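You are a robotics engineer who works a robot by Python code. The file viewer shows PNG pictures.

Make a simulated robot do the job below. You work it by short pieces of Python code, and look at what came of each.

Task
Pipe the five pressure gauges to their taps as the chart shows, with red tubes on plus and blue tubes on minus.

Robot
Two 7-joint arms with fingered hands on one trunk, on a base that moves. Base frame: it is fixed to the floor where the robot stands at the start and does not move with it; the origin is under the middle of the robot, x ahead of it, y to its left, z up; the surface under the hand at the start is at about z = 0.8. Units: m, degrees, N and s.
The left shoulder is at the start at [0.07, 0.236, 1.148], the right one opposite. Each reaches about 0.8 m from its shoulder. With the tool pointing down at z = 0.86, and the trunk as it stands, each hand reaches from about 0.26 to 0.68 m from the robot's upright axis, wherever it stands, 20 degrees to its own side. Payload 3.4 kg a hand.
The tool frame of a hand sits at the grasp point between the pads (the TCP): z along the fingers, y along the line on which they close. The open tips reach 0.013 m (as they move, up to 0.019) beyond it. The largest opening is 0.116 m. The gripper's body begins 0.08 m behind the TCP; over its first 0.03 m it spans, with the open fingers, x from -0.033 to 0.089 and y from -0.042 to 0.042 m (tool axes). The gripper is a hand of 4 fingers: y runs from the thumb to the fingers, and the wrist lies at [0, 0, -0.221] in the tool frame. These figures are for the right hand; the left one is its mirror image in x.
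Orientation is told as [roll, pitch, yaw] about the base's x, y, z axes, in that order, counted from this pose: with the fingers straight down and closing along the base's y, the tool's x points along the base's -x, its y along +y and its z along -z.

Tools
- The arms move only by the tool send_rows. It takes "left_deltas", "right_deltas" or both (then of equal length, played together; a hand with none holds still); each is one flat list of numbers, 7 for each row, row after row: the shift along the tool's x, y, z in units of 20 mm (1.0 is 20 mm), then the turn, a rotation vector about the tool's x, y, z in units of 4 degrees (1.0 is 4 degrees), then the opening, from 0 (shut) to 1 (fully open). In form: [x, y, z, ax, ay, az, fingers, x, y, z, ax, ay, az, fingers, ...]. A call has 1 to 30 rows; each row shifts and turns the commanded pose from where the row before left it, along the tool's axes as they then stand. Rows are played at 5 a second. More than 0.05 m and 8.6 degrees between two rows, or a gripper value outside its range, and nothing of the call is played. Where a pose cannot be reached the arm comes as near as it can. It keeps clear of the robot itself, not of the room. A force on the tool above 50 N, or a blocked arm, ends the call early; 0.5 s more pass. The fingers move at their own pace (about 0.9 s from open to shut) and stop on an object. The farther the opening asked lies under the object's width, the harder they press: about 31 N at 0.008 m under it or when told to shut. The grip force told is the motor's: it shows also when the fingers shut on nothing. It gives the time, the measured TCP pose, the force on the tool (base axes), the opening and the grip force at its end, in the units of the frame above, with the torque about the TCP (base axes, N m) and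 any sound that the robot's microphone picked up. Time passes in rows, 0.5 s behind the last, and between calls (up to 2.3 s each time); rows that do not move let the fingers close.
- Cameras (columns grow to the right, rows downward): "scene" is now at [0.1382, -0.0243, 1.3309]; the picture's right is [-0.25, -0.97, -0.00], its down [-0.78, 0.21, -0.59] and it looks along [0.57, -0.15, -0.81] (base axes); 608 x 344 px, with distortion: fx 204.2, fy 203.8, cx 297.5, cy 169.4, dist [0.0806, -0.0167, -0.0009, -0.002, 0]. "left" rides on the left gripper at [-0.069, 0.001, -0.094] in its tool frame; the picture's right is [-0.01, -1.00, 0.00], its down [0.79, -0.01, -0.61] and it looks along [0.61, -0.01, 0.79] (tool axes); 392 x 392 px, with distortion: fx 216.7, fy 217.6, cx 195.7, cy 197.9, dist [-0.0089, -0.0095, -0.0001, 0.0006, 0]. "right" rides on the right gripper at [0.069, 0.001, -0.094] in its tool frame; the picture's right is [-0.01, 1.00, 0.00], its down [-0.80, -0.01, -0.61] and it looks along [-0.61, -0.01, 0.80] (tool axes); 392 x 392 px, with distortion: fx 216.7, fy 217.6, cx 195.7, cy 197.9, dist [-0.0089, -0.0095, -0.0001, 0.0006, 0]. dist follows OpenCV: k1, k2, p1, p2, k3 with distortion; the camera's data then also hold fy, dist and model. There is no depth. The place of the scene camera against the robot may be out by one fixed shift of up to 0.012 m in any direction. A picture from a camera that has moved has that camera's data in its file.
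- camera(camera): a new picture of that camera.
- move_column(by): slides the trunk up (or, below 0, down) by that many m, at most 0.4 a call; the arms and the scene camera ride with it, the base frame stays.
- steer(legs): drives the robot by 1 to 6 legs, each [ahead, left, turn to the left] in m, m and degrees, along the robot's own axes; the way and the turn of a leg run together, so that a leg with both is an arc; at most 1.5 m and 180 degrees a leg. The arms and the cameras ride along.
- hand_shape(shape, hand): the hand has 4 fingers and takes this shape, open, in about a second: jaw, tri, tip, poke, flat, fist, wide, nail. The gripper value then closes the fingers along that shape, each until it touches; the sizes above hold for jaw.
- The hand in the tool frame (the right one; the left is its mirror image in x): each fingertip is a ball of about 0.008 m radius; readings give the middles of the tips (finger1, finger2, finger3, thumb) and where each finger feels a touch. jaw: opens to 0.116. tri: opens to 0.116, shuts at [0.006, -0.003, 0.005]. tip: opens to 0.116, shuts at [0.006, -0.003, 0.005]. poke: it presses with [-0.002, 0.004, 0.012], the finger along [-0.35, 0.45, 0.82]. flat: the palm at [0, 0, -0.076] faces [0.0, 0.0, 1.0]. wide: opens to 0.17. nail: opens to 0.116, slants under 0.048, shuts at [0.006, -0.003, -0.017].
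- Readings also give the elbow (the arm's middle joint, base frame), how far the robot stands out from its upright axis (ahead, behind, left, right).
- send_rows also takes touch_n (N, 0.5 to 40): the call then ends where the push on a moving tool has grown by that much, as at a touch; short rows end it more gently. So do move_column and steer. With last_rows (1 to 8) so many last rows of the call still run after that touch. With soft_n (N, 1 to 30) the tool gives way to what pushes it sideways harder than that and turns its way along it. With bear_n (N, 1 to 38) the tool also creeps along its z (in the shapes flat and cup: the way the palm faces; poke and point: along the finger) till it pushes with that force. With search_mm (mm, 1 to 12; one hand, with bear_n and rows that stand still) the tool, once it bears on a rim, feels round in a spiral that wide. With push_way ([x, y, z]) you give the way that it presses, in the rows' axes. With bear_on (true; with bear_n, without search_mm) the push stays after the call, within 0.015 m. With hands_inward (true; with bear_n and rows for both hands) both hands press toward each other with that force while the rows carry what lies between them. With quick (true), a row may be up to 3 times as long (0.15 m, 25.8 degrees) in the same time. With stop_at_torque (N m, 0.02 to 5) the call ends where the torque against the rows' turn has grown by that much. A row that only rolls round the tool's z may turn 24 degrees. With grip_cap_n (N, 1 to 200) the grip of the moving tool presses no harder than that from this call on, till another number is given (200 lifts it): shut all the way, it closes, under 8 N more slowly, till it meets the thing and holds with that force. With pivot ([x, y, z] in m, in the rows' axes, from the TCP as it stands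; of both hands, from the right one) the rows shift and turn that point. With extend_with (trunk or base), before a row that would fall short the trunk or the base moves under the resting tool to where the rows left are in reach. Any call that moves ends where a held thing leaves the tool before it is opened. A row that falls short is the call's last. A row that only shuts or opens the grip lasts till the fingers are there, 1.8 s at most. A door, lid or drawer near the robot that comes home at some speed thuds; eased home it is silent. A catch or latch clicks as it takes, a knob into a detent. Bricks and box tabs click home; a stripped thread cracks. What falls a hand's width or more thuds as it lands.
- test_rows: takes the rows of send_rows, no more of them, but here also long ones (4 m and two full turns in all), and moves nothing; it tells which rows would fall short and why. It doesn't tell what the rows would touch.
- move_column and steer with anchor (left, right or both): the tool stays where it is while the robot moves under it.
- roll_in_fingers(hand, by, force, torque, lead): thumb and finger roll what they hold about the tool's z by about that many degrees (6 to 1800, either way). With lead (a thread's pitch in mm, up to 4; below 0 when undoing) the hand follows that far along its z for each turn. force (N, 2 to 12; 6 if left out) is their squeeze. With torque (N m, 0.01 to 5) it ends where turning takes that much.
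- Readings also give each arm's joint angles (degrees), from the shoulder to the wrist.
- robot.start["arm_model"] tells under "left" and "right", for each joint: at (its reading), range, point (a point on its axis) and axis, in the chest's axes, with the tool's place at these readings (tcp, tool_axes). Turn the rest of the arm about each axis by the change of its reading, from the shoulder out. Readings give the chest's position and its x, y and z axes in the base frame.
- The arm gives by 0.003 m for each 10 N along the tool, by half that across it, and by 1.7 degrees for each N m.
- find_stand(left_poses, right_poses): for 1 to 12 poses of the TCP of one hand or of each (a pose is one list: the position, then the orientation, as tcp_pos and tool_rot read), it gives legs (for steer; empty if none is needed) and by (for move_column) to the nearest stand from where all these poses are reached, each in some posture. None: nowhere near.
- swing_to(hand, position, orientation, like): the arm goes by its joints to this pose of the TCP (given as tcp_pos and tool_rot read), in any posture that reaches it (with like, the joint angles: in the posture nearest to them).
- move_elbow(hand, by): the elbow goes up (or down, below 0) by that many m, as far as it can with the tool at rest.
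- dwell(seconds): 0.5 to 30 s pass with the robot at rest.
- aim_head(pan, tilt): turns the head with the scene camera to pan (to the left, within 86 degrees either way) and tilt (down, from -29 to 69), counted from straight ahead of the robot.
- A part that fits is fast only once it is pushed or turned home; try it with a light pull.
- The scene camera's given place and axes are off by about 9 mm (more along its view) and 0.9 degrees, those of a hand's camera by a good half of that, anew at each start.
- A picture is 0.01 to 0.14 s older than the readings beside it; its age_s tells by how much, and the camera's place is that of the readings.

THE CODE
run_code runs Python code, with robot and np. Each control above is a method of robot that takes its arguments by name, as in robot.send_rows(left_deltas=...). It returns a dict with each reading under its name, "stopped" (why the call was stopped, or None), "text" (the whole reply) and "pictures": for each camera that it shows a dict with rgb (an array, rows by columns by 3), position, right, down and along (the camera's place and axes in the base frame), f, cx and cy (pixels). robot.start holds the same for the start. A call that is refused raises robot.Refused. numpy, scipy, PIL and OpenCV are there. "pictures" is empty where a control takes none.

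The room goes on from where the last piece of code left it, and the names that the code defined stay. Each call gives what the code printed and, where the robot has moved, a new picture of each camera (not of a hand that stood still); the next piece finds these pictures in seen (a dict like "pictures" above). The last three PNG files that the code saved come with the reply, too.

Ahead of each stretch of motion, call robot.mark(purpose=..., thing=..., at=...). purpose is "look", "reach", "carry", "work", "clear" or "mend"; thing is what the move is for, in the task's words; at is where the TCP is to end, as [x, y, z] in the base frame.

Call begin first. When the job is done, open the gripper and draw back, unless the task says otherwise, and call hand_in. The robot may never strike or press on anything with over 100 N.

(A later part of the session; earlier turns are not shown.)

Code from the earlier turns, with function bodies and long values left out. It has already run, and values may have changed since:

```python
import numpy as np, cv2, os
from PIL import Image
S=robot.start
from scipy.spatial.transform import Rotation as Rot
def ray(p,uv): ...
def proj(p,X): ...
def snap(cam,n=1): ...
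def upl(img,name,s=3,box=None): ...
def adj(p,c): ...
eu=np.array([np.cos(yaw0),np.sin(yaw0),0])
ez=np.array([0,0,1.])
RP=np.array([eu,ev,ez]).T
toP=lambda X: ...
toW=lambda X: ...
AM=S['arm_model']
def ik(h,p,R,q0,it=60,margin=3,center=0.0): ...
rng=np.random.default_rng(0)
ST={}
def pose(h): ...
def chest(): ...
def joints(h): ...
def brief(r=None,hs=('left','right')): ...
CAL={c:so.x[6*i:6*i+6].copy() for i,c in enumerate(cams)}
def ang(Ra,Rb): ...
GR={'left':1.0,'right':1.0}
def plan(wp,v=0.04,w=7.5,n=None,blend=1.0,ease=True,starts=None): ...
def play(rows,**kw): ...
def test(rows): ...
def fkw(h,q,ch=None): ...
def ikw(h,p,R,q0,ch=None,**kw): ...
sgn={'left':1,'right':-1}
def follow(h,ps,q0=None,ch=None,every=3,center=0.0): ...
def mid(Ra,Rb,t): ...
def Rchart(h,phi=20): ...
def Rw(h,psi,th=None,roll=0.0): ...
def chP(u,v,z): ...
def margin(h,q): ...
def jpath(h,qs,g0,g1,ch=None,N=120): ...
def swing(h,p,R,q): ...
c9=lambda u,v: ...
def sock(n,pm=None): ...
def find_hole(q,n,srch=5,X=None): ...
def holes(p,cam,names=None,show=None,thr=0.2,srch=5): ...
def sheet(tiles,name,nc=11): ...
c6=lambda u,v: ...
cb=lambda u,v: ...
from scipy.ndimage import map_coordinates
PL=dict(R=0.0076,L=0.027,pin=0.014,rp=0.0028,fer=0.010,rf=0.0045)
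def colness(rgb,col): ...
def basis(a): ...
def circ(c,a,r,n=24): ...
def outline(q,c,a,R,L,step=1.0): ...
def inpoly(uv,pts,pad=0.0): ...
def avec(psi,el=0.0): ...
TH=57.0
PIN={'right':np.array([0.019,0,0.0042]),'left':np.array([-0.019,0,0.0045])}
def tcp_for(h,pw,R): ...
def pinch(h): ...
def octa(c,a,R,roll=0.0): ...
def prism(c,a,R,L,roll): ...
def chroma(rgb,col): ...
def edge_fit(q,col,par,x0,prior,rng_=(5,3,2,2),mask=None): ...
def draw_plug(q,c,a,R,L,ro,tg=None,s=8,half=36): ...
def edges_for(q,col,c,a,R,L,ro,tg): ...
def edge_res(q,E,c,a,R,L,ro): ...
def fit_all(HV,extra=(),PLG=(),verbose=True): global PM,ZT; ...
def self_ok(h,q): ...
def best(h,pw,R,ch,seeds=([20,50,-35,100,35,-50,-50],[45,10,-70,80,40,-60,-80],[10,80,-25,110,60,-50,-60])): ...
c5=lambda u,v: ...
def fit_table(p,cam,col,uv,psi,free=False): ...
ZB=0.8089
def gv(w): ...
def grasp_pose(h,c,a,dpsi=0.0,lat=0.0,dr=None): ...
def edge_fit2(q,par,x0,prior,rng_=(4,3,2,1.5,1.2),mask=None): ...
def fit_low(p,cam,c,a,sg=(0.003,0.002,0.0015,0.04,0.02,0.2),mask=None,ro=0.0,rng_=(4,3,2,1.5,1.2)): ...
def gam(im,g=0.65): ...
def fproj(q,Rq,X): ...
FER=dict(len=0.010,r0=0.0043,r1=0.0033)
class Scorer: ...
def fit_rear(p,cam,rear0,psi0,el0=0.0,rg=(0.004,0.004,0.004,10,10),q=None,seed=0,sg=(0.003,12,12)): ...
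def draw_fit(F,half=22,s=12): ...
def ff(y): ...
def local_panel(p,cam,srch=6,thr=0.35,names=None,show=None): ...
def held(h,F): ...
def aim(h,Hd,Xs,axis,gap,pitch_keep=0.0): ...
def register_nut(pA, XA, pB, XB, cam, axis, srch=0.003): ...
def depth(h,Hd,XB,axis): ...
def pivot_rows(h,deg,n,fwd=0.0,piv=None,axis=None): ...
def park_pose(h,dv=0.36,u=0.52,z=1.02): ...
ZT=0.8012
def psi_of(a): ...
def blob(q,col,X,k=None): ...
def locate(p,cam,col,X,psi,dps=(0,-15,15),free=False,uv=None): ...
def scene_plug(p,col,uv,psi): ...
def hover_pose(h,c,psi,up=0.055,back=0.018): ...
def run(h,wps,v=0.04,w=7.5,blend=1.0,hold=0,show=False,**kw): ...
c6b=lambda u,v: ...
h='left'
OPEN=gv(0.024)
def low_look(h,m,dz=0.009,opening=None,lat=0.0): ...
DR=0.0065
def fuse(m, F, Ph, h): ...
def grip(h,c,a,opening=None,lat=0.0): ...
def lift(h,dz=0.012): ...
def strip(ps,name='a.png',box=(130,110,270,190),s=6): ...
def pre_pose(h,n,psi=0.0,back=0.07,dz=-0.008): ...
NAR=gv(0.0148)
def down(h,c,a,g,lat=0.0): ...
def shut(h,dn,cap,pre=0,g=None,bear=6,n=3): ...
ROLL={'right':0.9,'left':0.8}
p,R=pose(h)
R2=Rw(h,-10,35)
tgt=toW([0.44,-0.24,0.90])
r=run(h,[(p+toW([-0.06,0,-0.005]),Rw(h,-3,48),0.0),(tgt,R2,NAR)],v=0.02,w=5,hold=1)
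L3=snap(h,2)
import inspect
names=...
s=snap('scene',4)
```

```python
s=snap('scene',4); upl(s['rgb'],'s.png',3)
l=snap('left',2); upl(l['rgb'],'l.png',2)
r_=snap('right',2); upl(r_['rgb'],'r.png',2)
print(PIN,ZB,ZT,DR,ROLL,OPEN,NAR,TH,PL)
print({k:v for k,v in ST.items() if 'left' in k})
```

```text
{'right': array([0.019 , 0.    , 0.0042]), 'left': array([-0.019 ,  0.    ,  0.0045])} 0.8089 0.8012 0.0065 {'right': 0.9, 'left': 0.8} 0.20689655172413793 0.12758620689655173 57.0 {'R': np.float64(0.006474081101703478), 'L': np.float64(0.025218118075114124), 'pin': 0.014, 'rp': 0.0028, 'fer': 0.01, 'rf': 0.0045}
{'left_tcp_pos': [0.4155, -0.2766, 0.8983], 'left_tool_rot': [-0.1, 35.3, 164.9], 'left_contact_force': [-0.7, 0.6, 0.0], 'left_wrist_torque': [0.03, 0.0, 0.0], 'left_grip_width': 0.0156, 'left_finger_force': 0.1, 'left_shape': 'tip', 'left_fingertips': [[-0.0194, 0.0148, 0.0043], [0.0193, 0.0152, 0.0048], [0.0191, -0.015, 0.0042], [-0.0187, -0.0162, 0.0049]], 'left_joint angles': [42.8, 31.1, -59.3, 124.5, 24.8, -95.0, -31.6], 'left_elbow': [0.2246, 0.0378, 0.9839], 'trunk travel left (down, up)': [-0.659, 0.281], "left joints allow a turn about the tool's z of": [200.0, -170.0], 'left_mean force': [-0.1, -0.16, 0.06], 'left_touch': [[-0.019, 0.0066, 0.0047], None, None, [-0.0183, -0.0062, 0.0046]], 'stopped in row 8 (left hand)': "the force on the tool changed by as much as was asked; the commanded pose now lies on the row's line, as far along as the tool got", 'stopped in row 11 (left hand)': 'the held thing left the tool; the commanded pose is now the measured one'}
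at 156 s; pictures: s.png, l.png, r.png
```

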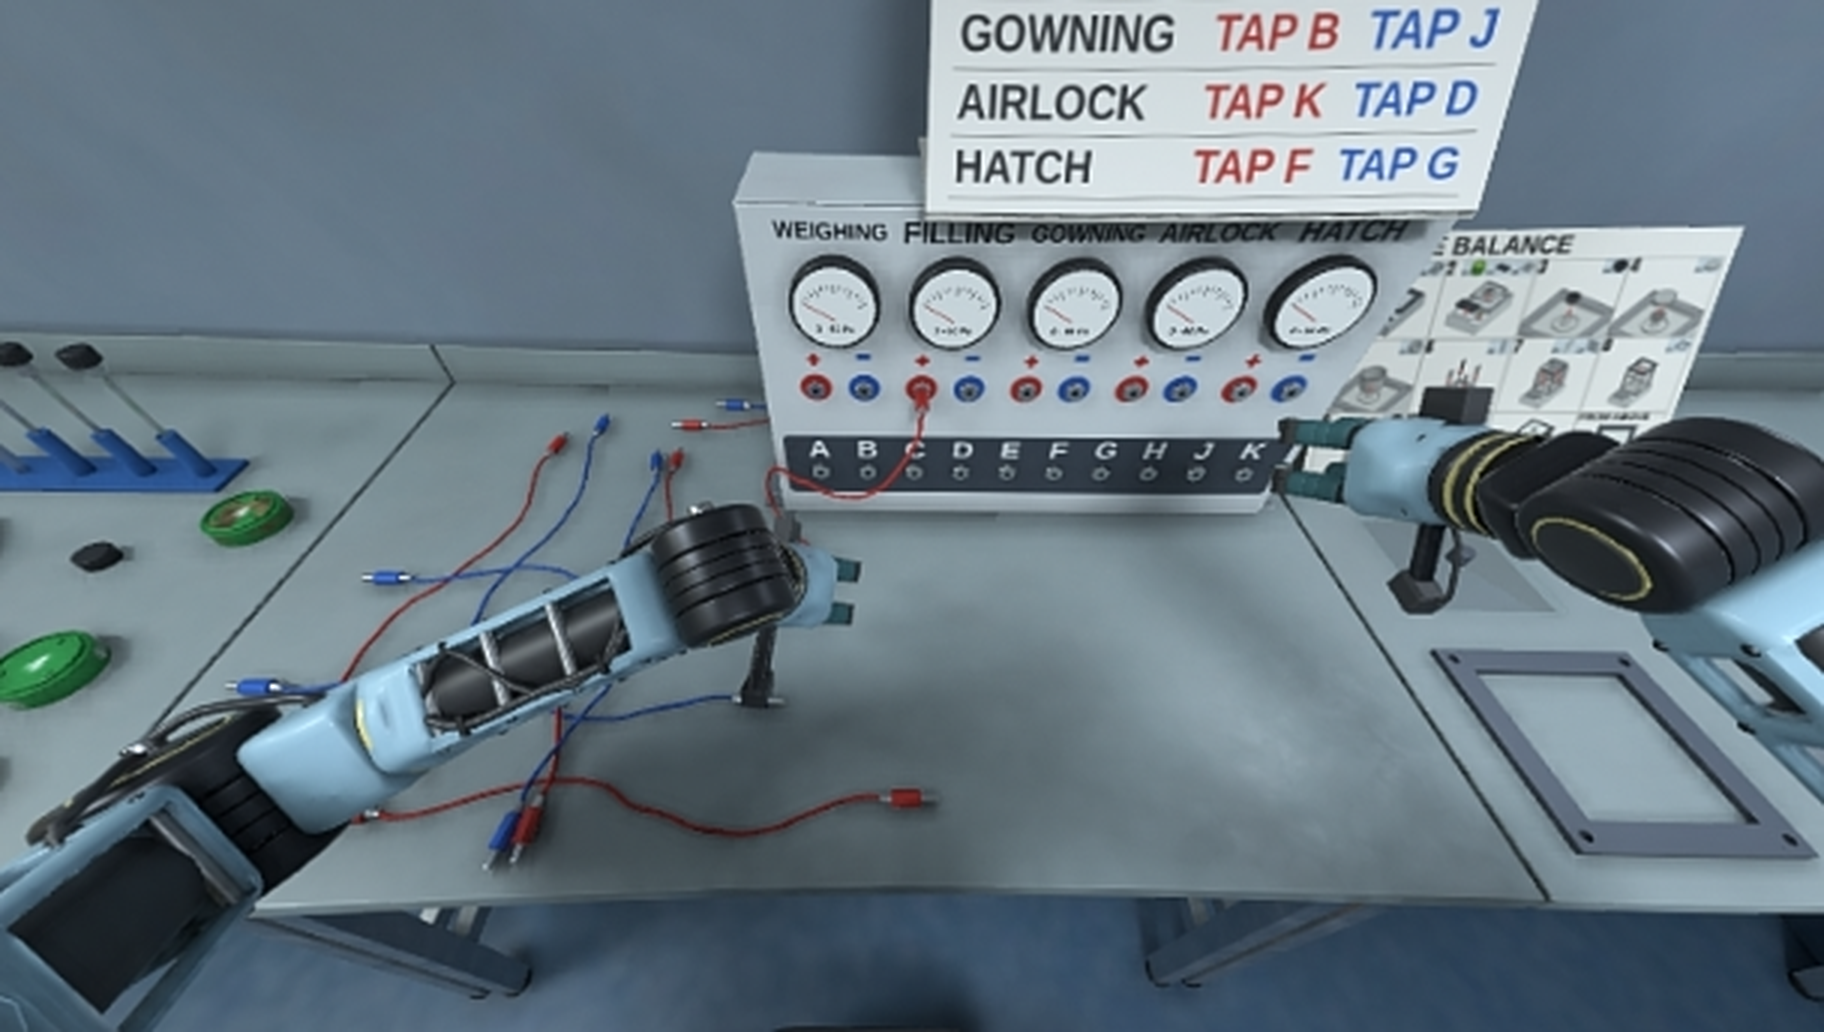

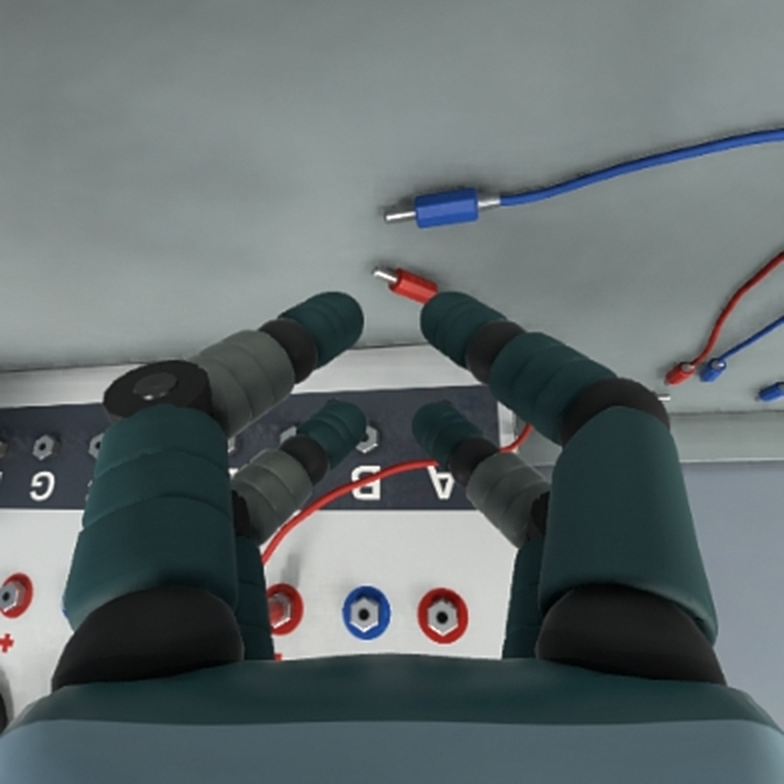

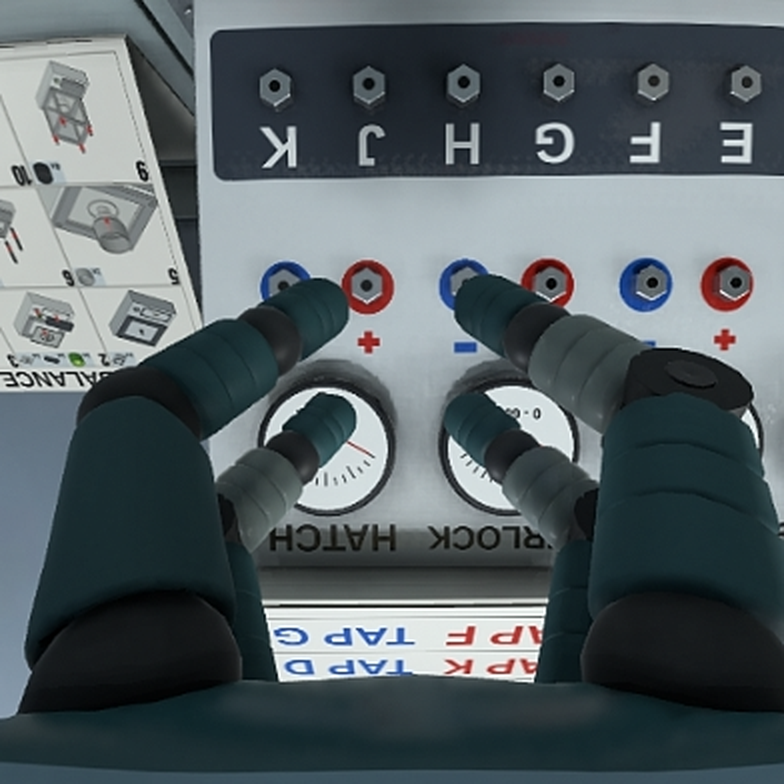

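```python
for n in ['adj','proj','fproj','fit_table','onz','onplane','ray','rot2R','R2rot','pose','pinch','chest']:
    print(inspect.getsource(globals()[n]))
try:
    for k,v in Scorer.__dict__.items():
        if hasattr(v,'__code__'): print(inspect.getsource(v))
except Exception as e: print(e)
print(FER, sgn, S)
```

```text
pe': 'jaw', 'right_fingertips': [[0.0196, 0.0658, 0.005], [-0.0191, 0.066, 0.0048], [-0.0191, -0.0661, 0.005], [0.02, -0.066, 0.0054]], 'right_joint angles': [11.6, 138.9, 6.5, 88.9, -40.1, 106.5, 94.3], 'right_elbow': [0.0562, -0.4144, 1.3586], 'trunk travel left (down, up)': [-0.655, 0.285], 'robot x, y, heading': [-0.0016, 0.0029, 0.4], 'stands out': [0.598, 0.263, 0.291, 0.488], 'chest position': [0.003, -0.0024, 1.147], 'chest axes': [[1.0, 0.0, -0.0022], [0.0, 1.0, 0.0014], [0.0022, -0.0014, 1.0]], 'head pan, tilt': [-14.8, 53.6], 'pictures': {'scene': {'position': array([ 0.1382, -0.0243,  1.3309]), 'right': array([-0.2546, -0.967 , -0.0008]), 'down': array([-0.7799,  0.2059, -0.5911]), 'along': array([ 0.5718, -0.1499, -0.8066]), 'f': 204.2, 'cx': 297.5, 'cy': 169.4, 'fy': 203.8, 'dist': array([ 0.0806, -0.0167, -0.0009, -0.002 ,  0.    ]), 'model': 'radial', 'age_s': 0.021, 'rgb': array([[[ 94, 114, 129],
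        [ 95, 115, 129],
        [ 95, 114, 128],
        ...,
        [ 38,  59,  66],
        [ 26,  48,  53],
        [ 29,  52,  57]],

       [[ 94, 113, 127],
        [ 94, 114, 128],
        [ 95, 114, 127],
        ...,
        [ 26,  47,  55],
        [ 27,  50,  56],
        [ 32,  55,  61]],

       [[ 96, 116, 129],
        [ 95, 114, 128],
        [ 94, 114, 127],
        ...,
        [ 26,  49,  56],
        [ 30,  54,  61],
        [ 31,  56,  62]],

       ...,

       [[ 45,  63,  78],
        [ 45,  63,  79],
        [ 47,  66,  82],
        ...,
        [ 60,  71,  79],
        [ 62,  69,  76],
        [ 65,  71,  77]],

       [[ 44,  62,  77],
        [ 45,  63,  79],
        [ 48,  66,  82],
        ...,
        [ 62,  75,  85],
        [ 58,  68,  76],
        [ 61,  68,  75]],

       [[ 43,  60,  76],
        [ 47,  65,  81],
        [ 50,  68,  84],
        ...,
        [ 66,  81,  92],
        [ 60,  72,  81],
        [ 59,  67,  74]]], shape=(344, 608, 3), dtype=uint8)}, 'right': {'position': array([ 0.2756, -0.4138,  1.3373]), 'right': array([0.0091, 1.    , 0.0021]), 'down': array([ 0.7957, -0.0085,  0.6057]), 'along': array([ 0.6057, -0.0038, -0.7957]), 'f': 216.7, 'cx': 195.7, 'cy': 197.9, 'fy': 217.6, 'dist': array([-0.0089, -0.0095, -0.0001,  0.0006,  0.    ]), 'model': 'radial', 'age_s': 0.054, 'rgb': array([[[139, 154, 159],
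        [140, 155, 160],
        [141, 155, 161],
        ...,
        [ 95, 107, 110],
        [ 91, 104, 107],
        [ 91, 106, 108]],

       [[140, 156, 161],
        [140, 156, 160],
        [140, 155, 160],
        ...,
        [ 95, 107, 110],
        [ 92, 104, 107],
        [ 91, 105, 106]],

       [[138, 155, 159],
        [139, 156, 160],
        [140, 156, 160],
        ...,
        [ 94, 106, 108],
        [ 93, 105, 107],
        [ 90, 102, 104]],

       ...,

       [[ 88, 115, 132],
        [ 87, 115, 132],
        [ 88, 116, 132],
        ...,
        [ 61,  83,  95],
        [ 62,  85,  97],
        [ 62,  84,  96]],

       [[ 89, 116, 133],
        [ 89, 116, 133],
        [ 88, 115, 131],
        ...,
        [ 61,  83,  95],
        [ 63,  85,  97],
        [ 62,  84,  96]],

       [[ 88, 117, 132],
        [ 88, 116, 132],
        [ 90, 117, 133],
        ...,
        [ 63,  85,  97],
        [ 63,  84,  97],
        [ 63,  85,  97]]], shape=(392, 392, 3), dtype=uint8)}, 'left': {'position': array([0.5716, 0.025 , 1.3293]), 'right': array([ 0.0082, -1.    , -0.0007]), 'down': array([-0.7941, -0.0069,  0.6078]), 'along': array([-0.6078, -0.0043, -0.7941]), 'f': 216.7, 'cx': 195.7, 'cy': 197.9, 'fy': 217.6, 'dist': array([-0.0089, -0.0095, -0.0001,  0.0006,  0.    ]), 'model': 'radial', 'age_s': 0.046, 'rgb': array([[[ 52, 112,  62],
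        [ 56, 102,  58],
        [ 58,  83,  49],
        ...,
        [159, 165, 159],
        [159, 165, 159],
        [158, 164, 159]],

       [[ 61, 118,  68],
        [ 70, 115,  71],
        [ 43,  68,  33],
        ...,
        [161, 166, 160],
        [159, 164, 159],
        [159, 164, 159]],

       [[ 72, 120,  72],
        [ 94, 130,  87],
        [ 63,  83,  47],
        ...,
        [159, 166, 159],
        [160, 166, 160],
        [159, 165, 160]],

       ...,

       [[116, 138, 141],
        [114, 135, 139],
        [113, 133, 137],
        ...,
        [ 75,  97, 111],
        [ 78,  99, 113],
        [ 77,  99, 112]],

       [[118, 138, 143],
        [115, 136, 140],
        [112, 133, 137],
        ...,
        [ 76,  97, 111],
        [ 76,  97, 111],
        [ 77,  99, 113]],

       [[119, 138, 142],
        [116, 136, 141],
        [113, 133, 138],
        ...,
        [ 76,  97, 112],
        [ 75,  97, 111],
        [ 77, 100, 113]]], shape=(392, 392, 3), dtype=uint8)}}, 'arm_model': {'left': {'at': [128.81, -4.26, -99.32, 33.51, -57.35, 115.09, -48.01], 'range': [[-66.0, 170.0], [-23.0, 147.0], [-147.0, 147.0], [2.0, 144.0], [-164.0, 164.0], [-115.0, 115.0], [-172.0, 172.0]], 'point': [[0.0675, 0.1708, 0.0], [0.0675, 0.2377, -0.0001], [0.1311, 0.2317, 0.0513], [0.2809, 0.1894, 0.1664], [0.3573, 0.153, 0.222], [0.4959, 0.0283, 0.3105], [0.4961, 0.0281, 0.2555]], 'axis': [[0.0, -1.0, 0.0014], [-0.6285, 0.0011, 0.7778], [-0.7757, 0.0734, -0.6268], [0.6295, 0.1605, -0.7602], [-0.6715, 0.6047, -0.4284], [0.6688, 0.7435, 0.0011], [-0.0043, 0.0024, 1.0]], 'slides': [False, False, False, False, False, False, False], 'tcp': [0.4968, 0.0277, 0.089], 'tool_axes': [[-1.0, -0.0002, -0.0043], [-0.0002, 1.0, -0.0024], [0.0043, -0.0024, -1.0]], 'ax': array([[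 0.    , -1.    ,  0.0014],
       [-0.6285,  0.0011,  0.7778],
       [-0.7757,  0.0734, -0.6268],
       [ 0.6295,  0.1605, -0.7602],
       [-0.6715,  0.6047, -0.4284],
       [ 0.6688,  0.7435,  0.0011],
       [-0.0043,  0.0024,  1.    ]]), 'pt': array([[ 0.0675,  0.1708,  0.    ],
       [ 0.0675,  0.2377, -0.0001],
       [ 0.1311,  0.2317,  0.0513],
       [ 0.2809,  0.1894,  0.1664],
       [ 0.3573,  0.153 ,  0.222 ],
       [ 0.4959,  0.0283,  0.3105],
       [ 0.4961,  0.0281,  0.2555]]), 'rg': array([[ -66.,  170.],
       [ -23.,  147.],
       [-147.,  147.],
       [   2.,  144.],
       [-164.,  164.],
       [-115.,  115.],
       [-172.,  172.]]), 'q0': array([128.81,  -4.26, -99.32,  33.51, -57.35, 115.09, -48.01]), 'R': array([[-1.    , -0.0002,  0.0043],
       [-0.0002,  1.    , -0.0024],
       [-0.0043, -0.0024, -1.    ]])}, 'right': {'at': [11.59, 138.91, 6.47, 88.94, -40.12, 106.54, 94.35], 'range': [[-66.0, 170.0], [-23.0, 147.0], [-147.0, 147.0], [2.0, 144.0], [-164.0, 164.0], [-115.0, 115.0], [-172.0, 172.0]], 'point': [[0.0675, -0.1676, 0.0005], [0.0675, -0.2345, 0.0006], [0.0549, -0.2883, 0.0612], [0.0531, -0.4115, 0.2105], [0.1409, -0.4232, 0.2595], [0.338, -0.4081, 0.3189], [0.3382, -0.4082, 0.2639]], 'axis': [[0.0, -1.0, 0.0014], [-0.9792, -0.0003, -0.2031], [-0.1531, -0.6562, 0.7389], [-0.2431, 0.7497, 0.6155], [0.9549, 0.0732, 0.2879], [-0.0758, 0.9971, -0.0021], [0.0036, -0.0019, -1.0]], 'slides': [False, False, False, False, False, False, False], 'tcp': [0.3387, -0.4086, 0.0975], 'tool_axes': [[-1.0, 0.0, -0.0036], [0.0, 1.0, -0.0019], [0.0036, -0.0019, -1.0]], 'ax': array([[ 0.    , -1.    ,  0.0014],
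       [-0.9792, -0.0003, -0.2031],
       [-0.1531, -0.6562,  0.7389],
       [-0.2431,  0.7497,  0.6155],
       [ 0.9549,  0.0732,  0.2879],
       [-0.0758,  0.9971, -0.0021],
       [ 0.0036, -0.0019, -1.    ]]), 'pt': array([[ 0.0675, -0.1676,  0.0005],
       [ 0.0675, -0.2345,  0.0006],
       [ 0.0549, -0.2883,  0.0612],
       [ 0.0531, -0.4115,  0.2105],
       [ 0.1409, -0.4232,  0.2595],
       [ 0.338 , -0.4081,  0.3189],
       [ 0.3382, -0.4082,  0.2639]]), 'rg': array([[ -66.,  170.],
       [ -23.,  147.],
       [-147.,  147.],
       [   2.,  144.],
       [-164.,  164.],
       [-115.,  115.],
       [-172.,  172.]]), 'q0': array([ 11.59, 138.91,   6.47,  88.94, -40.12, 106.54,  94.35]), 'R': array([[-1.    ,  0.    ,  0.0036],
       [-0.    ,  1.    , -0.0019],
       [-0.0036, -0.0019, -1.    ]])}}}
at 156 s; pictures: none, as the robot has not moved
```

```python
Rw_dn=Rw; PIN_dn=dict(PIN)
def Ru(h,psi,th=70.0,roll=0.0):
    th=np.radians(th); ps=np.radians(psi); a=np.array([np.cos(ps),np.sin(ps),0])
    z=np.sin(th)*a-np.cos(th)*ez; cam=(np.cos(th)*a+np.sin(th)*ez); x=cam*(1 if h=='right' else -1)
    M=np.array([x,np.cross(z,x),z]).T
    return RP@Rot.from_rotvec(a*np.radians(roll)).as_matrix()@M
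PINU={'right':np.array([-0.019,0,0.0045]),'left':np.array([0.019,0,0.0045])}
def sols(h,pw,R,ch,n=14):
    c,Rc=ch; p=Rc.T@(pw-R@PINU[h]-c); out=[]
    for k in range(n):
        q0=rng.uniform(AM[h]['rg'][:,0],AM[h]['rg'][:,1]); q0[:4]=rng.uniform([-20,10,-70,50],[60,80,40,130])
        q,e,a=ik(h,p,Rc.T@R,q0,60,center=0.15)
        if e<0.002 and a<0.5:
            el=fkw(h,q,ch)[2][3]; m=min(margin(h,q),self_ok(h,q)*500+5,(el[2]-0.88)*400,q[3]-15); out.append((round(m),q.round(0)))
    out.sort(key=lambda t:-t[0]); return out
ch=chP(-0.03,0,1.15)
for dv in (-0.4,-0.25,-0.1,0.05):
    o=sols('right',toW([0.604,dv,0.876]),Ru('right',0),ch)
    print(dv,[x for x in o if x[1][5]<0][:2],[x for x in o if x[1][5]>0][:2])
for psi,u,dv in((90,0.4,0.0),(90,0.4,0.15),(90,0.5,0.1),(0,0.75,-0.2),(-90,0.35,-0.5),(120,0.4,0.1)):
    o=sols('right',toW([u,dv,0.808]),Ru('right',psi),ch)
    print(psi,u,dv,[x for x in o if x[1][5]<0][:2],[x for x in o if x[1][5]>0][:2])
```

```text
-0.4 [(42, array([ 11.,  52., -16.,  94.,  22., -24., 124.])), (31, array([  8.,  44.,  -7.,  94.,  29., -28., 107.]))] [(17, array([   8.,   32.,    3.,   94., -147.,   33.,  -91.])), (17, array([   8.,   30.,    5.,   94., -146.,   34.,  -93.]))]
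-0.25 [(14, array([ 12.,  27., -18., 103.,  -2., -42., 124.])), (7, array([ 10.,  18., -10., 103.,  -0., -42., 110.]))] []
-0.1 [(20, array([  90.,   26., -123.,   97.,    4.,  -65., -152.])), (11, array([  81.,   30., -112.,   97.,    0.,  -65., -161.]))] [(7, array([ 23.,  15., -39.,  97., 157.,  54., -38.])), (7, array([ 23.,  14., -38.,  97., 157.,  54., -39.]))]
0.05 [(11, array([  80.,    1., -112.,   75.,   10.,  -70., -161.])), (9, array([  79.,    2., -109.,   75.,    8.,  -71., -163.]))] [(3, array([  89.,   -3., -123.,   75., -161.,   68.,   28.])), (3, array([  89.,   -3., -123.,   75., -161.,   68.,   28.]))]
90 0.4 0.0 [(24, array([ 22.,  34., -44.,  93., 107., -54.,  11.])), (22, array([ 21.,  33., -41.,  93., 105., -56.,  12.]))] [(19, array([  70.,   44., -109.,   93.,   -6.,   32.,  153.])), (19, array([  70.,   44., -109.,   93.,   -6.,   32.,  153.]))]
90 0.4 0.15 [(30, array([ 41.,  19., -70.,  82., 108., -35.,  19.])), (19, array([  83.,   12., -128.,   82., -133.,  -25.,  -58.]))] [(29, array([  74.,   17., -115.,   82.,   16.,   20.,  143.])), (27, array([  77.,   15., -120.,   82.,   29.,   21.,  134.]))]
90 0.5 0.1 [(33, array([ 46.,  10., -57.,  54., 115., -54.,   3.])), (27, array([ 39.,   4., -38.,  54.,  95., -62.,   5.]))] [(9, array([  67.,   14., -101.,   54.,  -10.,   42.,  163.]))]
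0 0.75 -0.2 [(22, array([ 44.,  -1.,  -8.,  37., -19., -13., 116.])), (22, array([  73.,   14., -118.,   37.,   -9.,  -24., -144.]))] [(7, array([ 52.,  12., -52.,  37., 157.,  18., -15.])), (7, array([ 46.,   4., -23.,  37., 157.,  15., -45.]))]
-90 0.35 -0.5 [(3, array([  74.,   61., -118.,  103.,   30., -112., -122.])), (3, array([  74.,   61., -118.,  103.,   30., -112., -122.]))] [(3, array([  75.,   61., -119.,  103., -149.,  112.,   59.])), (-1, array([ -2.,  -7.,  15., 103., 107.,  78., -16.]))]
120 0.4 0.1 [(28, array([ 48.,   5., -58.,  48., 113., -81.,  -8.])), (26, array([ 46.,   3., -51.,  48., 107., -84.,  -7.]))] [(18, array([  72.,    7., -114.,   48.,   -7.,   68.,  154.])), (13, array([  67.,    8., -103.,   48.,  -20.,   69.,  159.]))]
at 156 s; pictures: none, as the robot has not moved
```

```python
L0=snap('left',4)
m4,i1=locate(L0,'left','red',toW([0.54,-0.24,0.8077]),-125,uv=np.array([207.,142.]))
mB,i2=locate(L0,'left','blue',toW([0.479,-0.222,0.8077]),-90)
Image.fromarray(np.hstack([i1,i2])).save('a.png')
s=snap('scene',4); q=adj(s,CAL['scene'])
upl(gam(s['rgb'][110:220,200:340]),'b.png',8)
```

```text
plug [ 0.5386 -0.244   0.8077] psi -134.0 el 0.1 roll -8.9 rms 0.21 fr 0.87 blob off 0 px
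  plug [ 0.4787 -0.2226  0.8077] psi -86.2 el -0.1 roll -3.4 rms 0.10 fr 0.84 blob off 1 px
at 156 s; pictures: a.png, b.png
```

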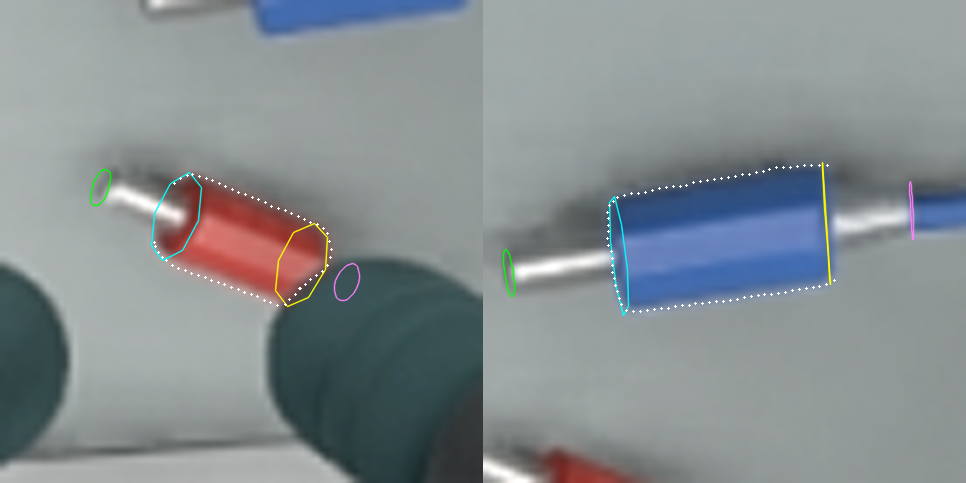

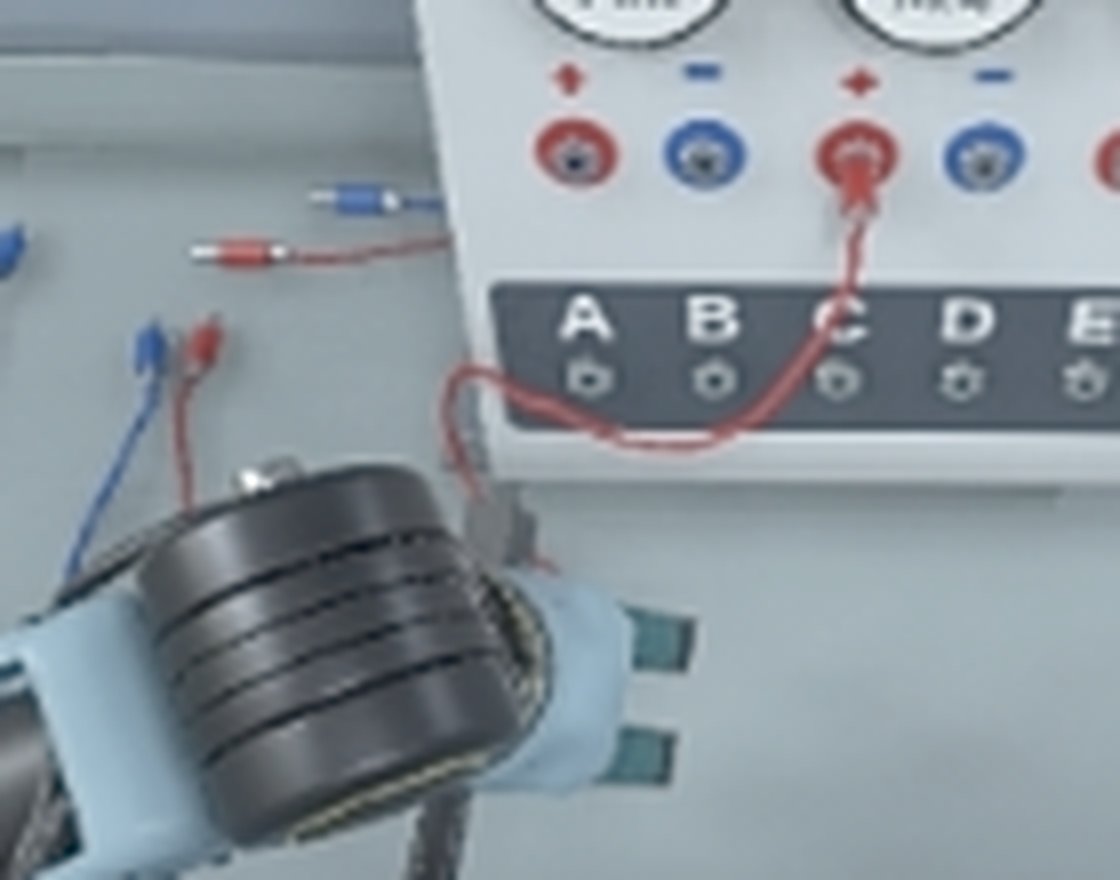

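```python
def bestu(h,pw,R,ch,seeds=([10,50,-15,95,20,-30,120],[20,25,-30,100,0,-45,140],[40,20,-60,80,105,-40,15],[30,45,-50,90,60,-40,70])):
    b=None
    for q0 in seeds:
        q0=np.array(q0,float)
        q,e,a=ikw(h,pw-R@PINU[h],R,q0,ch,center=0.1,it=45)
        if e<0.002 and a<0.5 and q[5]<0 and q[6]>-60:
            el=fkw(h,q,ch)[2][3]
            m=min(margin(h,q),-q[5]-8,self_ok(h,q)*500+5,(el[2]-0.87)*400,(q[3]-15))
            if b is None or m>b[0]: b=(m,q)
    return b
def row(h,u,z,psi,chz,bu,dvs):
    return ' '.join('%4s'%('%d'%b[0] if b else '.') for b in [bestu(h,toW([u,dv,z]),Ru(h,psi),chP(bu,0,chz)) for dv in dvs])
dvs=np.arange(-0.6,0.31,0.075)
print(' '*26,' '.join('%4.0f'%(d*100) for d in dvs))
for nm,u,z,psi in(('tap',0.604,0.876,0),('port',0.604,0.991,0),('inw',0.40,0.808,90),('far',0.76,0.808,0)):
    for chz in(1.1,1.2,1.3):
        print('%-6s chz %.2f bu -0.03    '%(nm,chz),row('right',u,z,psi,chz,-0.03,dvs))
print(bestu('left',toW([0.604,0.3,0.876]),Ru('left',0),chP(-0.03,0,1.2)))
```

```text
-60  -52  -45  -38  -30  -23  -15   -8   -0    7   15   22   30
tap    chz 1.10 bu -0.03       21    6   20   13    0   -5   -7   -5    0    1    3    .    .
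tap    chz 1.20 bu -0.03       24    3    7   16   23   26   26   20   14   -3    .    .    .
tap    chz 1.30 bu -0.03        .   19    5   -1    4    6    8   14    0    .    .    .    .
port   chz 1.10 bu -0.03       30   23   33   36   21   12    9   11   17    8    3    .    .
port   chz 1.20 bu -0.03       21    8   22   34   35   33   33   24   16    2    3    .    .
port   chz 1.30 bu -0.03       25    1    9   19   26   28   28   21   14   -2    .    .    .
inw    chz 1.10 bu -0.03        .    .    .   10   24   32   25   18   13   18   17   17   13
inw    chz 1.20 bu -0.03        .    .    .    .   21   32   42   45   40   38   32   18    0
inw    chz 1.30 bu -0.03        .    .    .    .    .   14   32   39   38   29   15    .    .
far    chz 1.10 bu -0.03        .    .    .    3   10   13   14   10    .    .    .    .    .
far    chz 1.20 bu -0.03        .    .    .    .    .    .    .    .    .    .    .    .    .
far    chz 1.30 bu -0.03        .    .    .    .    .    .    .    .    .    .    .    .    .
(np.float64(23.889554678277698), array([  6.171 ,  10.9544,   1.8542,  95.3274,  12.3125, -31.8896,  88.4647]))
at 156 s; pictures: none, as the robot has not moved
```

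```python
qs=adj(s,CAL['scene']); ql=adj(L0,CAL['left'])
pts_s=np.array([(857,225),(850,290),(815,350),(760,415),(700,443),(640,440),(580,415),(520,388),(475,372),(452,392),(447,425),(462,465),(482,497)])
pts_s=(pts_s+0.5)/8-0.5+[200,110]
Cl=chroma(ql['rgb'],'red')
for uv in pts_s:
    o,d=ray(qs,uv); t=np.linspace(0.45,0.8,700); X=o+np.outer(t,d); X=X[(X[:,2]>0.8)&(X@eu<0.63)]
    U=proj(ql,X); v=map_coordinates(Cl,[U[:,1],U[:,0]],order=1); k=v.argmax(); print(uv.round(1),toP(X[k]).round(3),v[k].round(0),U[k].round(0))
upl(gam(L0['rgb'][120:330,120:330]),'a.png',5)
```

```text
[306.7 137.7] [ 0.604 -0.342  0.974] 81.0 [136. 294.]
[305.8 145.8] [ 0.601 -0.341  0.944] 122.0 [138. 269.]
[301.4 153.3] [ 0.561 -0.326  0.949] 124.0 [135. 274.]
[294.6 161.4] [ 0.539 -0.305  0.935] 119.0 [146. 261.]
[287.1 164.9] [ 0.486 -0.285  0.972] 123.0 [142. 314.]
[279.6 164.6] [ 0.551 -0.258  0.909] 112.0 [195. 235.]
[272.1 161.4] [ 0.559 -0.234  0.914] 17.0 [218. 241.]
[264.6 158.1] [ 0.512 -0.222  0.972] 116.0 [232. 311.]
[258.9 156.1] [ 0.619 -0.182  0.881] 76.0 [260. 220.]
[256.1 158.6] [ 0.547 -0.189  0.937] 1.0 [265. 264.]
[255.4 162.7] [ 0.529 -0.19   0.938] 1.0 [268. 264.]
[257.3 167.7] [ 0.558 -0.185  0.887] 78.0 [264. 214.]
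[259.8 171.7] [ 0.525 -0.199  0.903] 85.0 [254. 224.]
at 156 s; pictures: a.png
```

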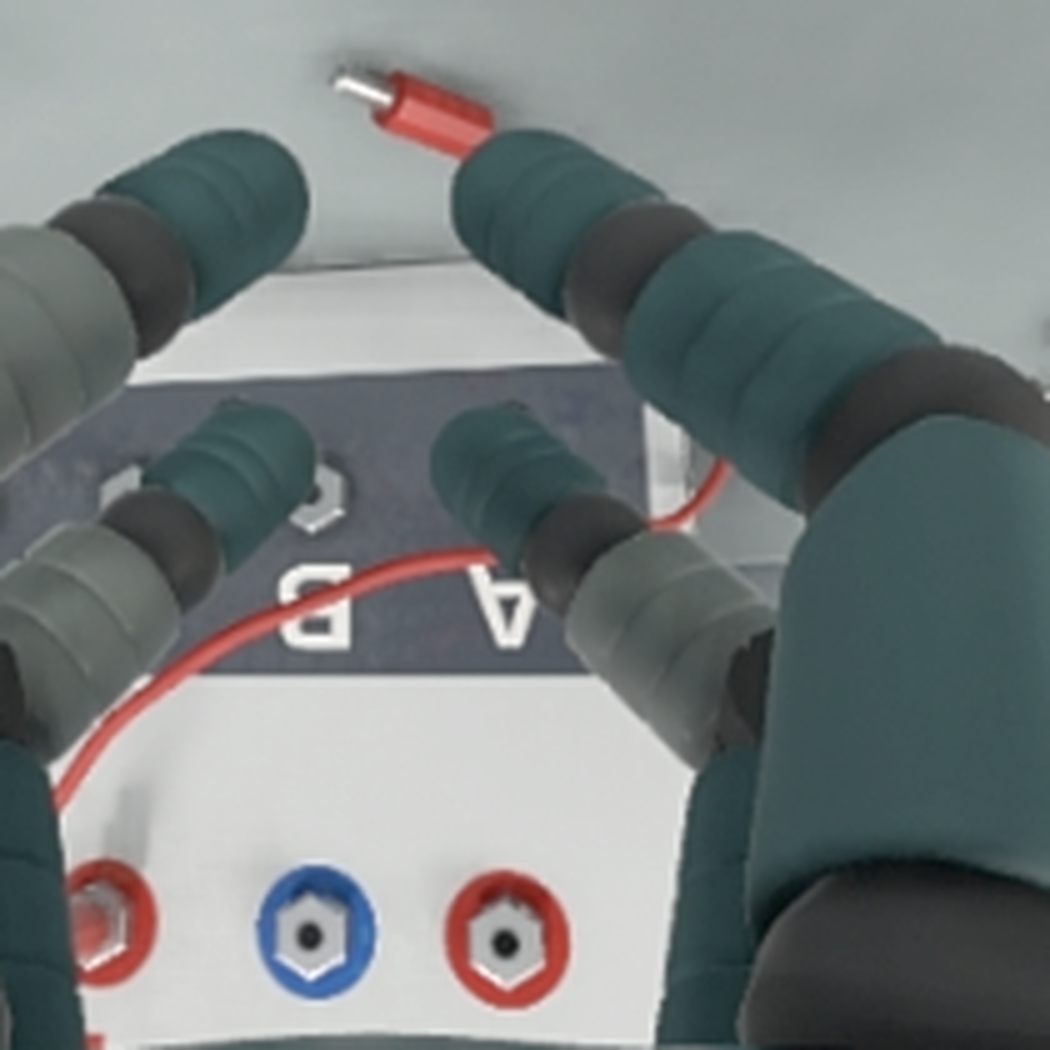

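```python
TH=70.0
def Rw(h,psi,th=None,roll=0.0): return Ru(h,psi,TH if th is None else th,roll)
PIN=PINU
def PP(h,u,v,z,psi,th=None):
    R=Rw(h,psi,th); return tcp_for(h,toW([u,v,z]),R),R
for chz,bv in((1.153,-0.298),(1.2,-0.298),(1.2,-0.37)):
    ch=chP(-0.03,bv,chz); print(chz,bv)
    for h,a in(('right',(0.534,-0.249,0.808,46)),('right',(0.42,-0.50,0.808,100)),('right',(0.42,-0.45,0.808,110)),('left',(0.42,-0.49,0.808,-80)),('left',(0.42,-0.44,0.808,-70)),('left',(0.40,-0.12,0.9,-75)),('left',(0.604,-0.234,0.876,0)),('left',(0.53,-0.234,0.876,0))):
        b=bestu(h,toW(a[:3]),Ru(h,a[3]),ch); print('  ',h,a,None if b is None else (round(b[0]),b[1].round(0)))
```

```text
1.153 -0.298
   right (0.534, -0.249, 0.808, 46) (16, array([ 21.,  16., -44.,  88.,  37., -24.,  78.]))
   right (0.42, -0.5, 0.808, 100) (24, array([ 29.,  43., -33.,  66., 121., -91., -12.]))
   right (0.42, -0.45, 0.808, 110) (20, array([ 37.,  35., -41.,  60., 118., -95., -14.]))
   left (0.42, -0.49, 0.808, -80) (23, array([ 33.,   8., -61.,  78.,  82., -31.,  36.]))
   left (0.42, -0.44, 0.808, -70) (16, array([ 28.,  19., -61.,  92.,  62., -24.,  59.]))
   left (0.4, -0.12, 0.9, -75) (33, array([ -1.,  65., -14., 111., 128., -51.,  12.]))
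   left (0.604, -0.234, 0.876, 0) (12, array([ 18.,  -1., -30.,  93., -32., -50., 131.]))
   left (0.53, -0.234, 0.876, 0) (5, array([ -1.,  -7., -27., 109., -39., -49., 121.]))
1.2 -0.298
   right (0.534, -0.249, 0.808, 46) (9, array([ 20.,  14., -45.,  79.,  47., -17.,  65.]))
   right (0.42, -0.5, 0.808, 100) (23, array([ 30.,  37., -35.,  54., 117., -92., -20.]))
   right (0.42, -0.45, 0.808, 110) (18, array([ 38.,  29., -42.,  46., 114., -97., -23.]))
   left (0.42, -0.49, 0.808, -80) (23, array([ 29.,   4., -59.,  68.,  90., -31.,  20.]))
   left (0.42, -0.44, 0.808, -70) (9, array([ 28.,  17., -66.,  83.,  77., -17.,  43.]))
   left (0.4, -0.12, 0.9, -75) (39, array([ -2.,  58., -16., 105., 125., -53.,   6.]))
   left (0.604, -0.234, 0.876, 0) (20, array([ 15.,  -3., -28.,  86., -39., -42., 135.]))
   left (0.53, -0.234, 0.876, 0) (23, array([  1.,   0., -32., 103., -43., -46., 135.]))
1.2 -0.37
   right (0.534, -0.249, 0.808, 46) (8, array([ 22.,   0., -44.,  70.,  34., -16.,  71.]))
   right (0.42, -0.5, 0.808, 100) (31, array([ 28.,  33., -37.,  63., 115., -84., -14.]))
   right (0.42, -0.45, 0.808, 110) (26, array([ 37.,  24., -43.,  52., 112., -89., -17.]))
   left (0.42, -0.49, 0.808, -80) (29, array([ 24.,  15., -52.,  79.,  92., -37.,  18.]))
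   left (0.42, -0.44, 0.808, -70) (16, array([ 20.,  26., -55.,  91.,  88., -24.,  29.]))
   left (0.4, -0.12, 0.9, -75) (36, array([ -7.,  58.,  -4.,  97., 128., -66.,   1.]))
   left (0.604, -0.234, 0.876, 0) (26, array([ 11.,   3., -21.,  93., -27., -38., 125.]))
   left (0.53, -0.234, 0.876, 0) (22, array([ -4.,   6., -22., 110., -31., -41., 126.]))
at 156 s; pictures: none, as the robot has not moved
```

```python
DR=0.0075
def hand_pts(h,p,R):
    s_=-sgn[h]; L=[[x,y,z] for x in(-0.03,0.03) for y,z in((-0.02,0.012),(0.02,0.012),(-0.052,-0.04),(0.052,-0.04),(-0.045,-0.12),(0.045,-0.12))]+[[0.089*s_,y,z] for y in(-0.02,0.02) for z in(-0.08,-0.11)]
    return toP(p+np.array(L)@R.T) if False else np.array([toP(x) for x in p+np.array(L)@R.T])
def clear_(h,ps):
    A=np.array([hand_pts(h,p,R) for p,R,g in ps]); print('  ',h,'rows',len(ps),'min z %.3f max u %.3f'%(A[...,2].min(),A[...,0].max()),'v',A[...,1].min().round(3),A[...,1].max().round(3))
def qfor(h,pw,R,ch=None):
    b=bestu(h,pw,R,ch or chest()); return b[1]
def via_joints(h,tgt,g,q1=None,N=40):
    p1,R1=tgt; q1=qfor(h,p1+R1@PIN[h],R1) if q1 is None else q1
    w=jpath(h,[joints(h),q1],GR[h],g,N=N); d=p1-w[-1][0]
    return [(p+d*(i+1)/N,R if i<N-1 else R1,gg) for i,(p,R,gg) in enumerate(w)]
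c4,a4=m4[0],m4[1]; psi4=psi_of(-a4); print(psi4)
def pick_pose(h,c,a,up=0.0,back=0.0,lat=0.0,z=0.8092):
    psi=psi_of(a); R=Rw(h,psi); a=avec(np.radians(psi)); pw=c-a*(PL['L']/2-DR+back)+lat*np.cross(ez,a); pw[2]=z+up
    return tcp_for(h,pw,R),R
G28=gv(0.028)
wR=via_joints('right',pick_pose('right',c4,-a4,0.045,0.07),G28)+[(*pick_pose('right',c4,-a4,0.022,0.008),G28)]
wL=via_joints('left',PP('left',0.40,-0.08,0.93,-75),G28)
rows,ps=plan({'right':wR,'left':wL},v=0.04,w=8.0,blend=0.6)
for h in ps: clear_(h,ps[h]); follow(h,ps[h],every=3,center=0.02)
print(test(rows)['text'])
```

```text
46.0168106768603
   right rows 24 min z 0.818 max u 0.560 v -0.71 -0.222
    0 [ 0.479 -0.656  1.035] [-14.  68.  23. 133.  48. -61. -52.] e 0.000 0.0 wr [ 0.29 -0.66  1.15] el [ 0.04 -0.79  1.06]
    3 [ 0.49  -0.643  1.002] [ -9.  61.  15. 130.  45. -59. -36.] e 0.000 0.0 wr [ 0.3  -0.66  1.12] el [ 0.04 -0.78  1.02]
    6 [ 0.5   -0.616  0.967] [ -5.  53.   8. 127.  43. -56. -19.] e 0.000 0.0 wr [ 0.32 -0.65  1.09] el [ 0.05 -0.75  0.99]
    9 [ 0.51  -0.576  0.935] [ -2.  43.   1. 123.  41. -54.  -3.] e 0.000 0.0 wr [ 0.33 -0.63  1.05] el [ 0.06 -0.72  0.95]
    12 [ 0.516 -0.521  0.907] [ -0.  33.  -4. 120.  40. -52.  13.] e 0.000 0.0 wr [ 0.34 -0.6   1.02] el [ 0.06 -0.68  0.92]
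    15 [ 0.516 -0.451  0.887] [  1.  25. -10. 117.  39. -49.  30.] e 0.000 0.0 wr [ 0.35 -0.55  0.99] el [ 0.07 -0.64  0.9 ]
    18 [ 0.506 -0.37   0.876] [  2.  17. -17. 113.  39. -45.  48.] e 0.000 0.0 wr [ 0.35 -0.5   0.96] el [ 0.07 -0.61  0.89]
    21 [ 0.503 -0.281  0.866] [  6.  10. -26. 105.  39. -40.  63.] e 0.000 0.0 wr [ 0.36 -0.43  0.94] el [ 0.09 -0.57  0.89]
    23 [ 0.531 -0.252  0.851] [ 14.   8. -32.  93.  38. -34.  65.] e 0.000 0.0 wr [ 0.39 -0.4   0.93] el [ 0.13 -0.56  0.89]
   left rows 24 min z 0.809 max u 0.471 v -0.287 0.048
    0 [ 0.436 -0.236  0.893] [ 44.  32. -60. 124.  27. -94. -30.] e 0.000 0.0 wr [ 0.32 -0.21  1.08] el [0.22 0.06 0.99]
    3 [ 0.417 -0.219  0.861] [ 42.  39. -58. 122.  42. -86. -22.] e 0.000 0.0 wr [ 0.34 -0.17  1.06] el [0.2  0.09 0.99]
    6 [ 0.395 -0.203  0.841] [ 39.  46. -55. 120.  58. -78. -15.] e 0.000 0.0 wr [ 0.35 -0.13  1.05] el [0.18 0.12 1.  ]
    9 [ 0.377 -0.188  0.835] [ 35.  54. -52. 118.  73. -70. -10.] e 0.000 0.0 wr [ 0.36 -0.08  1.03] el [0.16 0.15 1.02]
    12 [ 0.367 -0.171  0.843] [ 30.  60. -47. 117.  89. -64.  -7.] e 0.000 0.0 wr [ 0.36 -0.03  1.02] el [0.13 0.17 1.03]
    15 [ 0.366 -0.151  0.863] [ 22.  66. -39. 115. 105. -59.  -5.] e 0.000 0.0 wr [0.36 0.01 1.01] el [0.11 0.18 1.04]
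    18 [ 0.374 -0.125  0.893] [ 11.  71. -27. 113. 121. -56.  -2.] e 0.000 0.0 wr [0.36 0.06 1.01] el [0.09 0.19 1.06]
    21 [ 0.392 -0.095  0.933] [ -5.  71.  -8. 111. 133. -56.   5.] e 0.000 0.0 wr [0.35 0.1  1.02] el [0.06 0.2  1.06]
    23 [ 0.401 -0.082  0.949] [-10.  64.   2. 110. 129. -60.  14.] e 0.000 0.0 wr [0.35 0.12 1.03] el [0.05 0.19 1.03]
every row is in reach
left fingertips at the last pose, as now bent (base frame): [[0.408, -0.126, 0.965], [0.406, -0.114, 0.929], [0.376, -0.118, 0.929], [0.378, -0.131, 0.965]]
right fingertips at the last pose, as now bent (base frame): [[0.53, -0.306, 0.868], [0.52, -0.314, 0.832], [0.492, -0.283, 0.832], [0.502, -0.274, 0.867]]
at 156 s; pictures: scene
```

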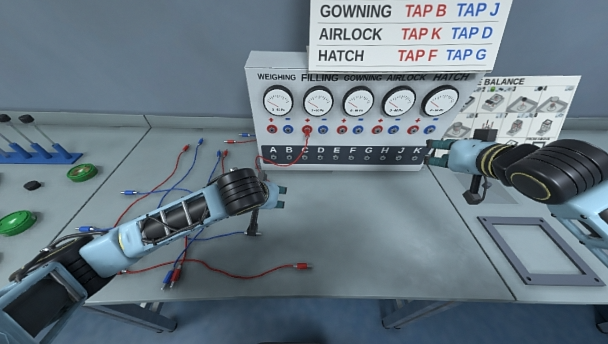

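```python
wR=[(*pick_pose('right',c4,-a4,0.045,0.07),G28),(*pick_pose('right',c4,-a4,0.022,0.008),G28)]
wL=[(*PP('left',0.40,-0.08,0.93,-75),G28)]
rows,ps=plan({'right':wR,'left':wL},v=0.04,w=8.0,blend=1.0)
for h in ps: clear_(h,ps[h]); o=follow(h,ps[h],every=0,center=0.02); print([x[0].round(0) for x in o[::6]],o[-1][0].round(0))
t=test(rows); print(t['text'][:200])
if 'every row' in t['text']:
    robot.mark(purpose='mend',thing='dropped plug of the red tube for FILLING plus',at=[float(x) for x in wR[-1][0]])
    r=play(rows); brief(r)
    H1=snap('right',3); upl(H1['rgb'],'a.png',3)
```

```text
right rows 24 min z 0.818 max u 0.560 v -0.704 -0.222
[array([-13.,  70.,  22., 133.,  48., -62., -50.]), array([ 25.,  66., -20., 129.,  55., -70.,  -5.]), array([ 26.,  52., -30., 123.,  55., -62.,  33.]), array([ 14.,  33., -32., 115.,  44., -44.,  65.])] [ 18.  13. -38.  93.  37. -31.  74.]
   left rows 24 min z 0.872 max u 0.472 v -0.286 0.048
[array([ 44.,  32., -60., 124.,  27., -94., -29.]), array([ 48.,  46., -52., 122.,  61., -83.,  -9.]), array([ 42.,  61., -44., 116.,  92., -69.,   0.]), array([ 20.,  72., -27., 111., 122., -58.,   3.])] [-10.  65.   1. 110. 130. -59.  13.]
every row is in reach
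left fingertips at the last pose, as now bent (base frame): [[0.409, -0.126, 0.965], [0.406, -0.114, 0.929], [0.377, -0.118, 0.93], [0.378, -0.131, 0.965]]
right fingertips at th
t 161.9 stopped: None {"left joints allow a turn about the tool's z of": [200.0, -150.0], "right joints allow a turn about the tool's z of": [20.0, -360.0]}
  left P [ 0.4007 -0.0817  0.9484] rotP [ -0.8 -70.  -74.3] F [ 0.7 -1.1  0.8] w 0.0275 gf 0.1 q [ -2.  31.  17. 110. 100. -88.  27.]
  right P [ 0.5307 -0.252   0.8514] rotP [   0.8   69.9 -133.1] F [ 1.1 -0.5 -0.1] w 0.0275 gf 0.1 q [ 10.   1. -24.  94.  38. -39.  55.]
  chest [-0.0301 -0.2961  1.1534] hdg -0.37
at 162 s; pictures: scene, right, left, a.png
```

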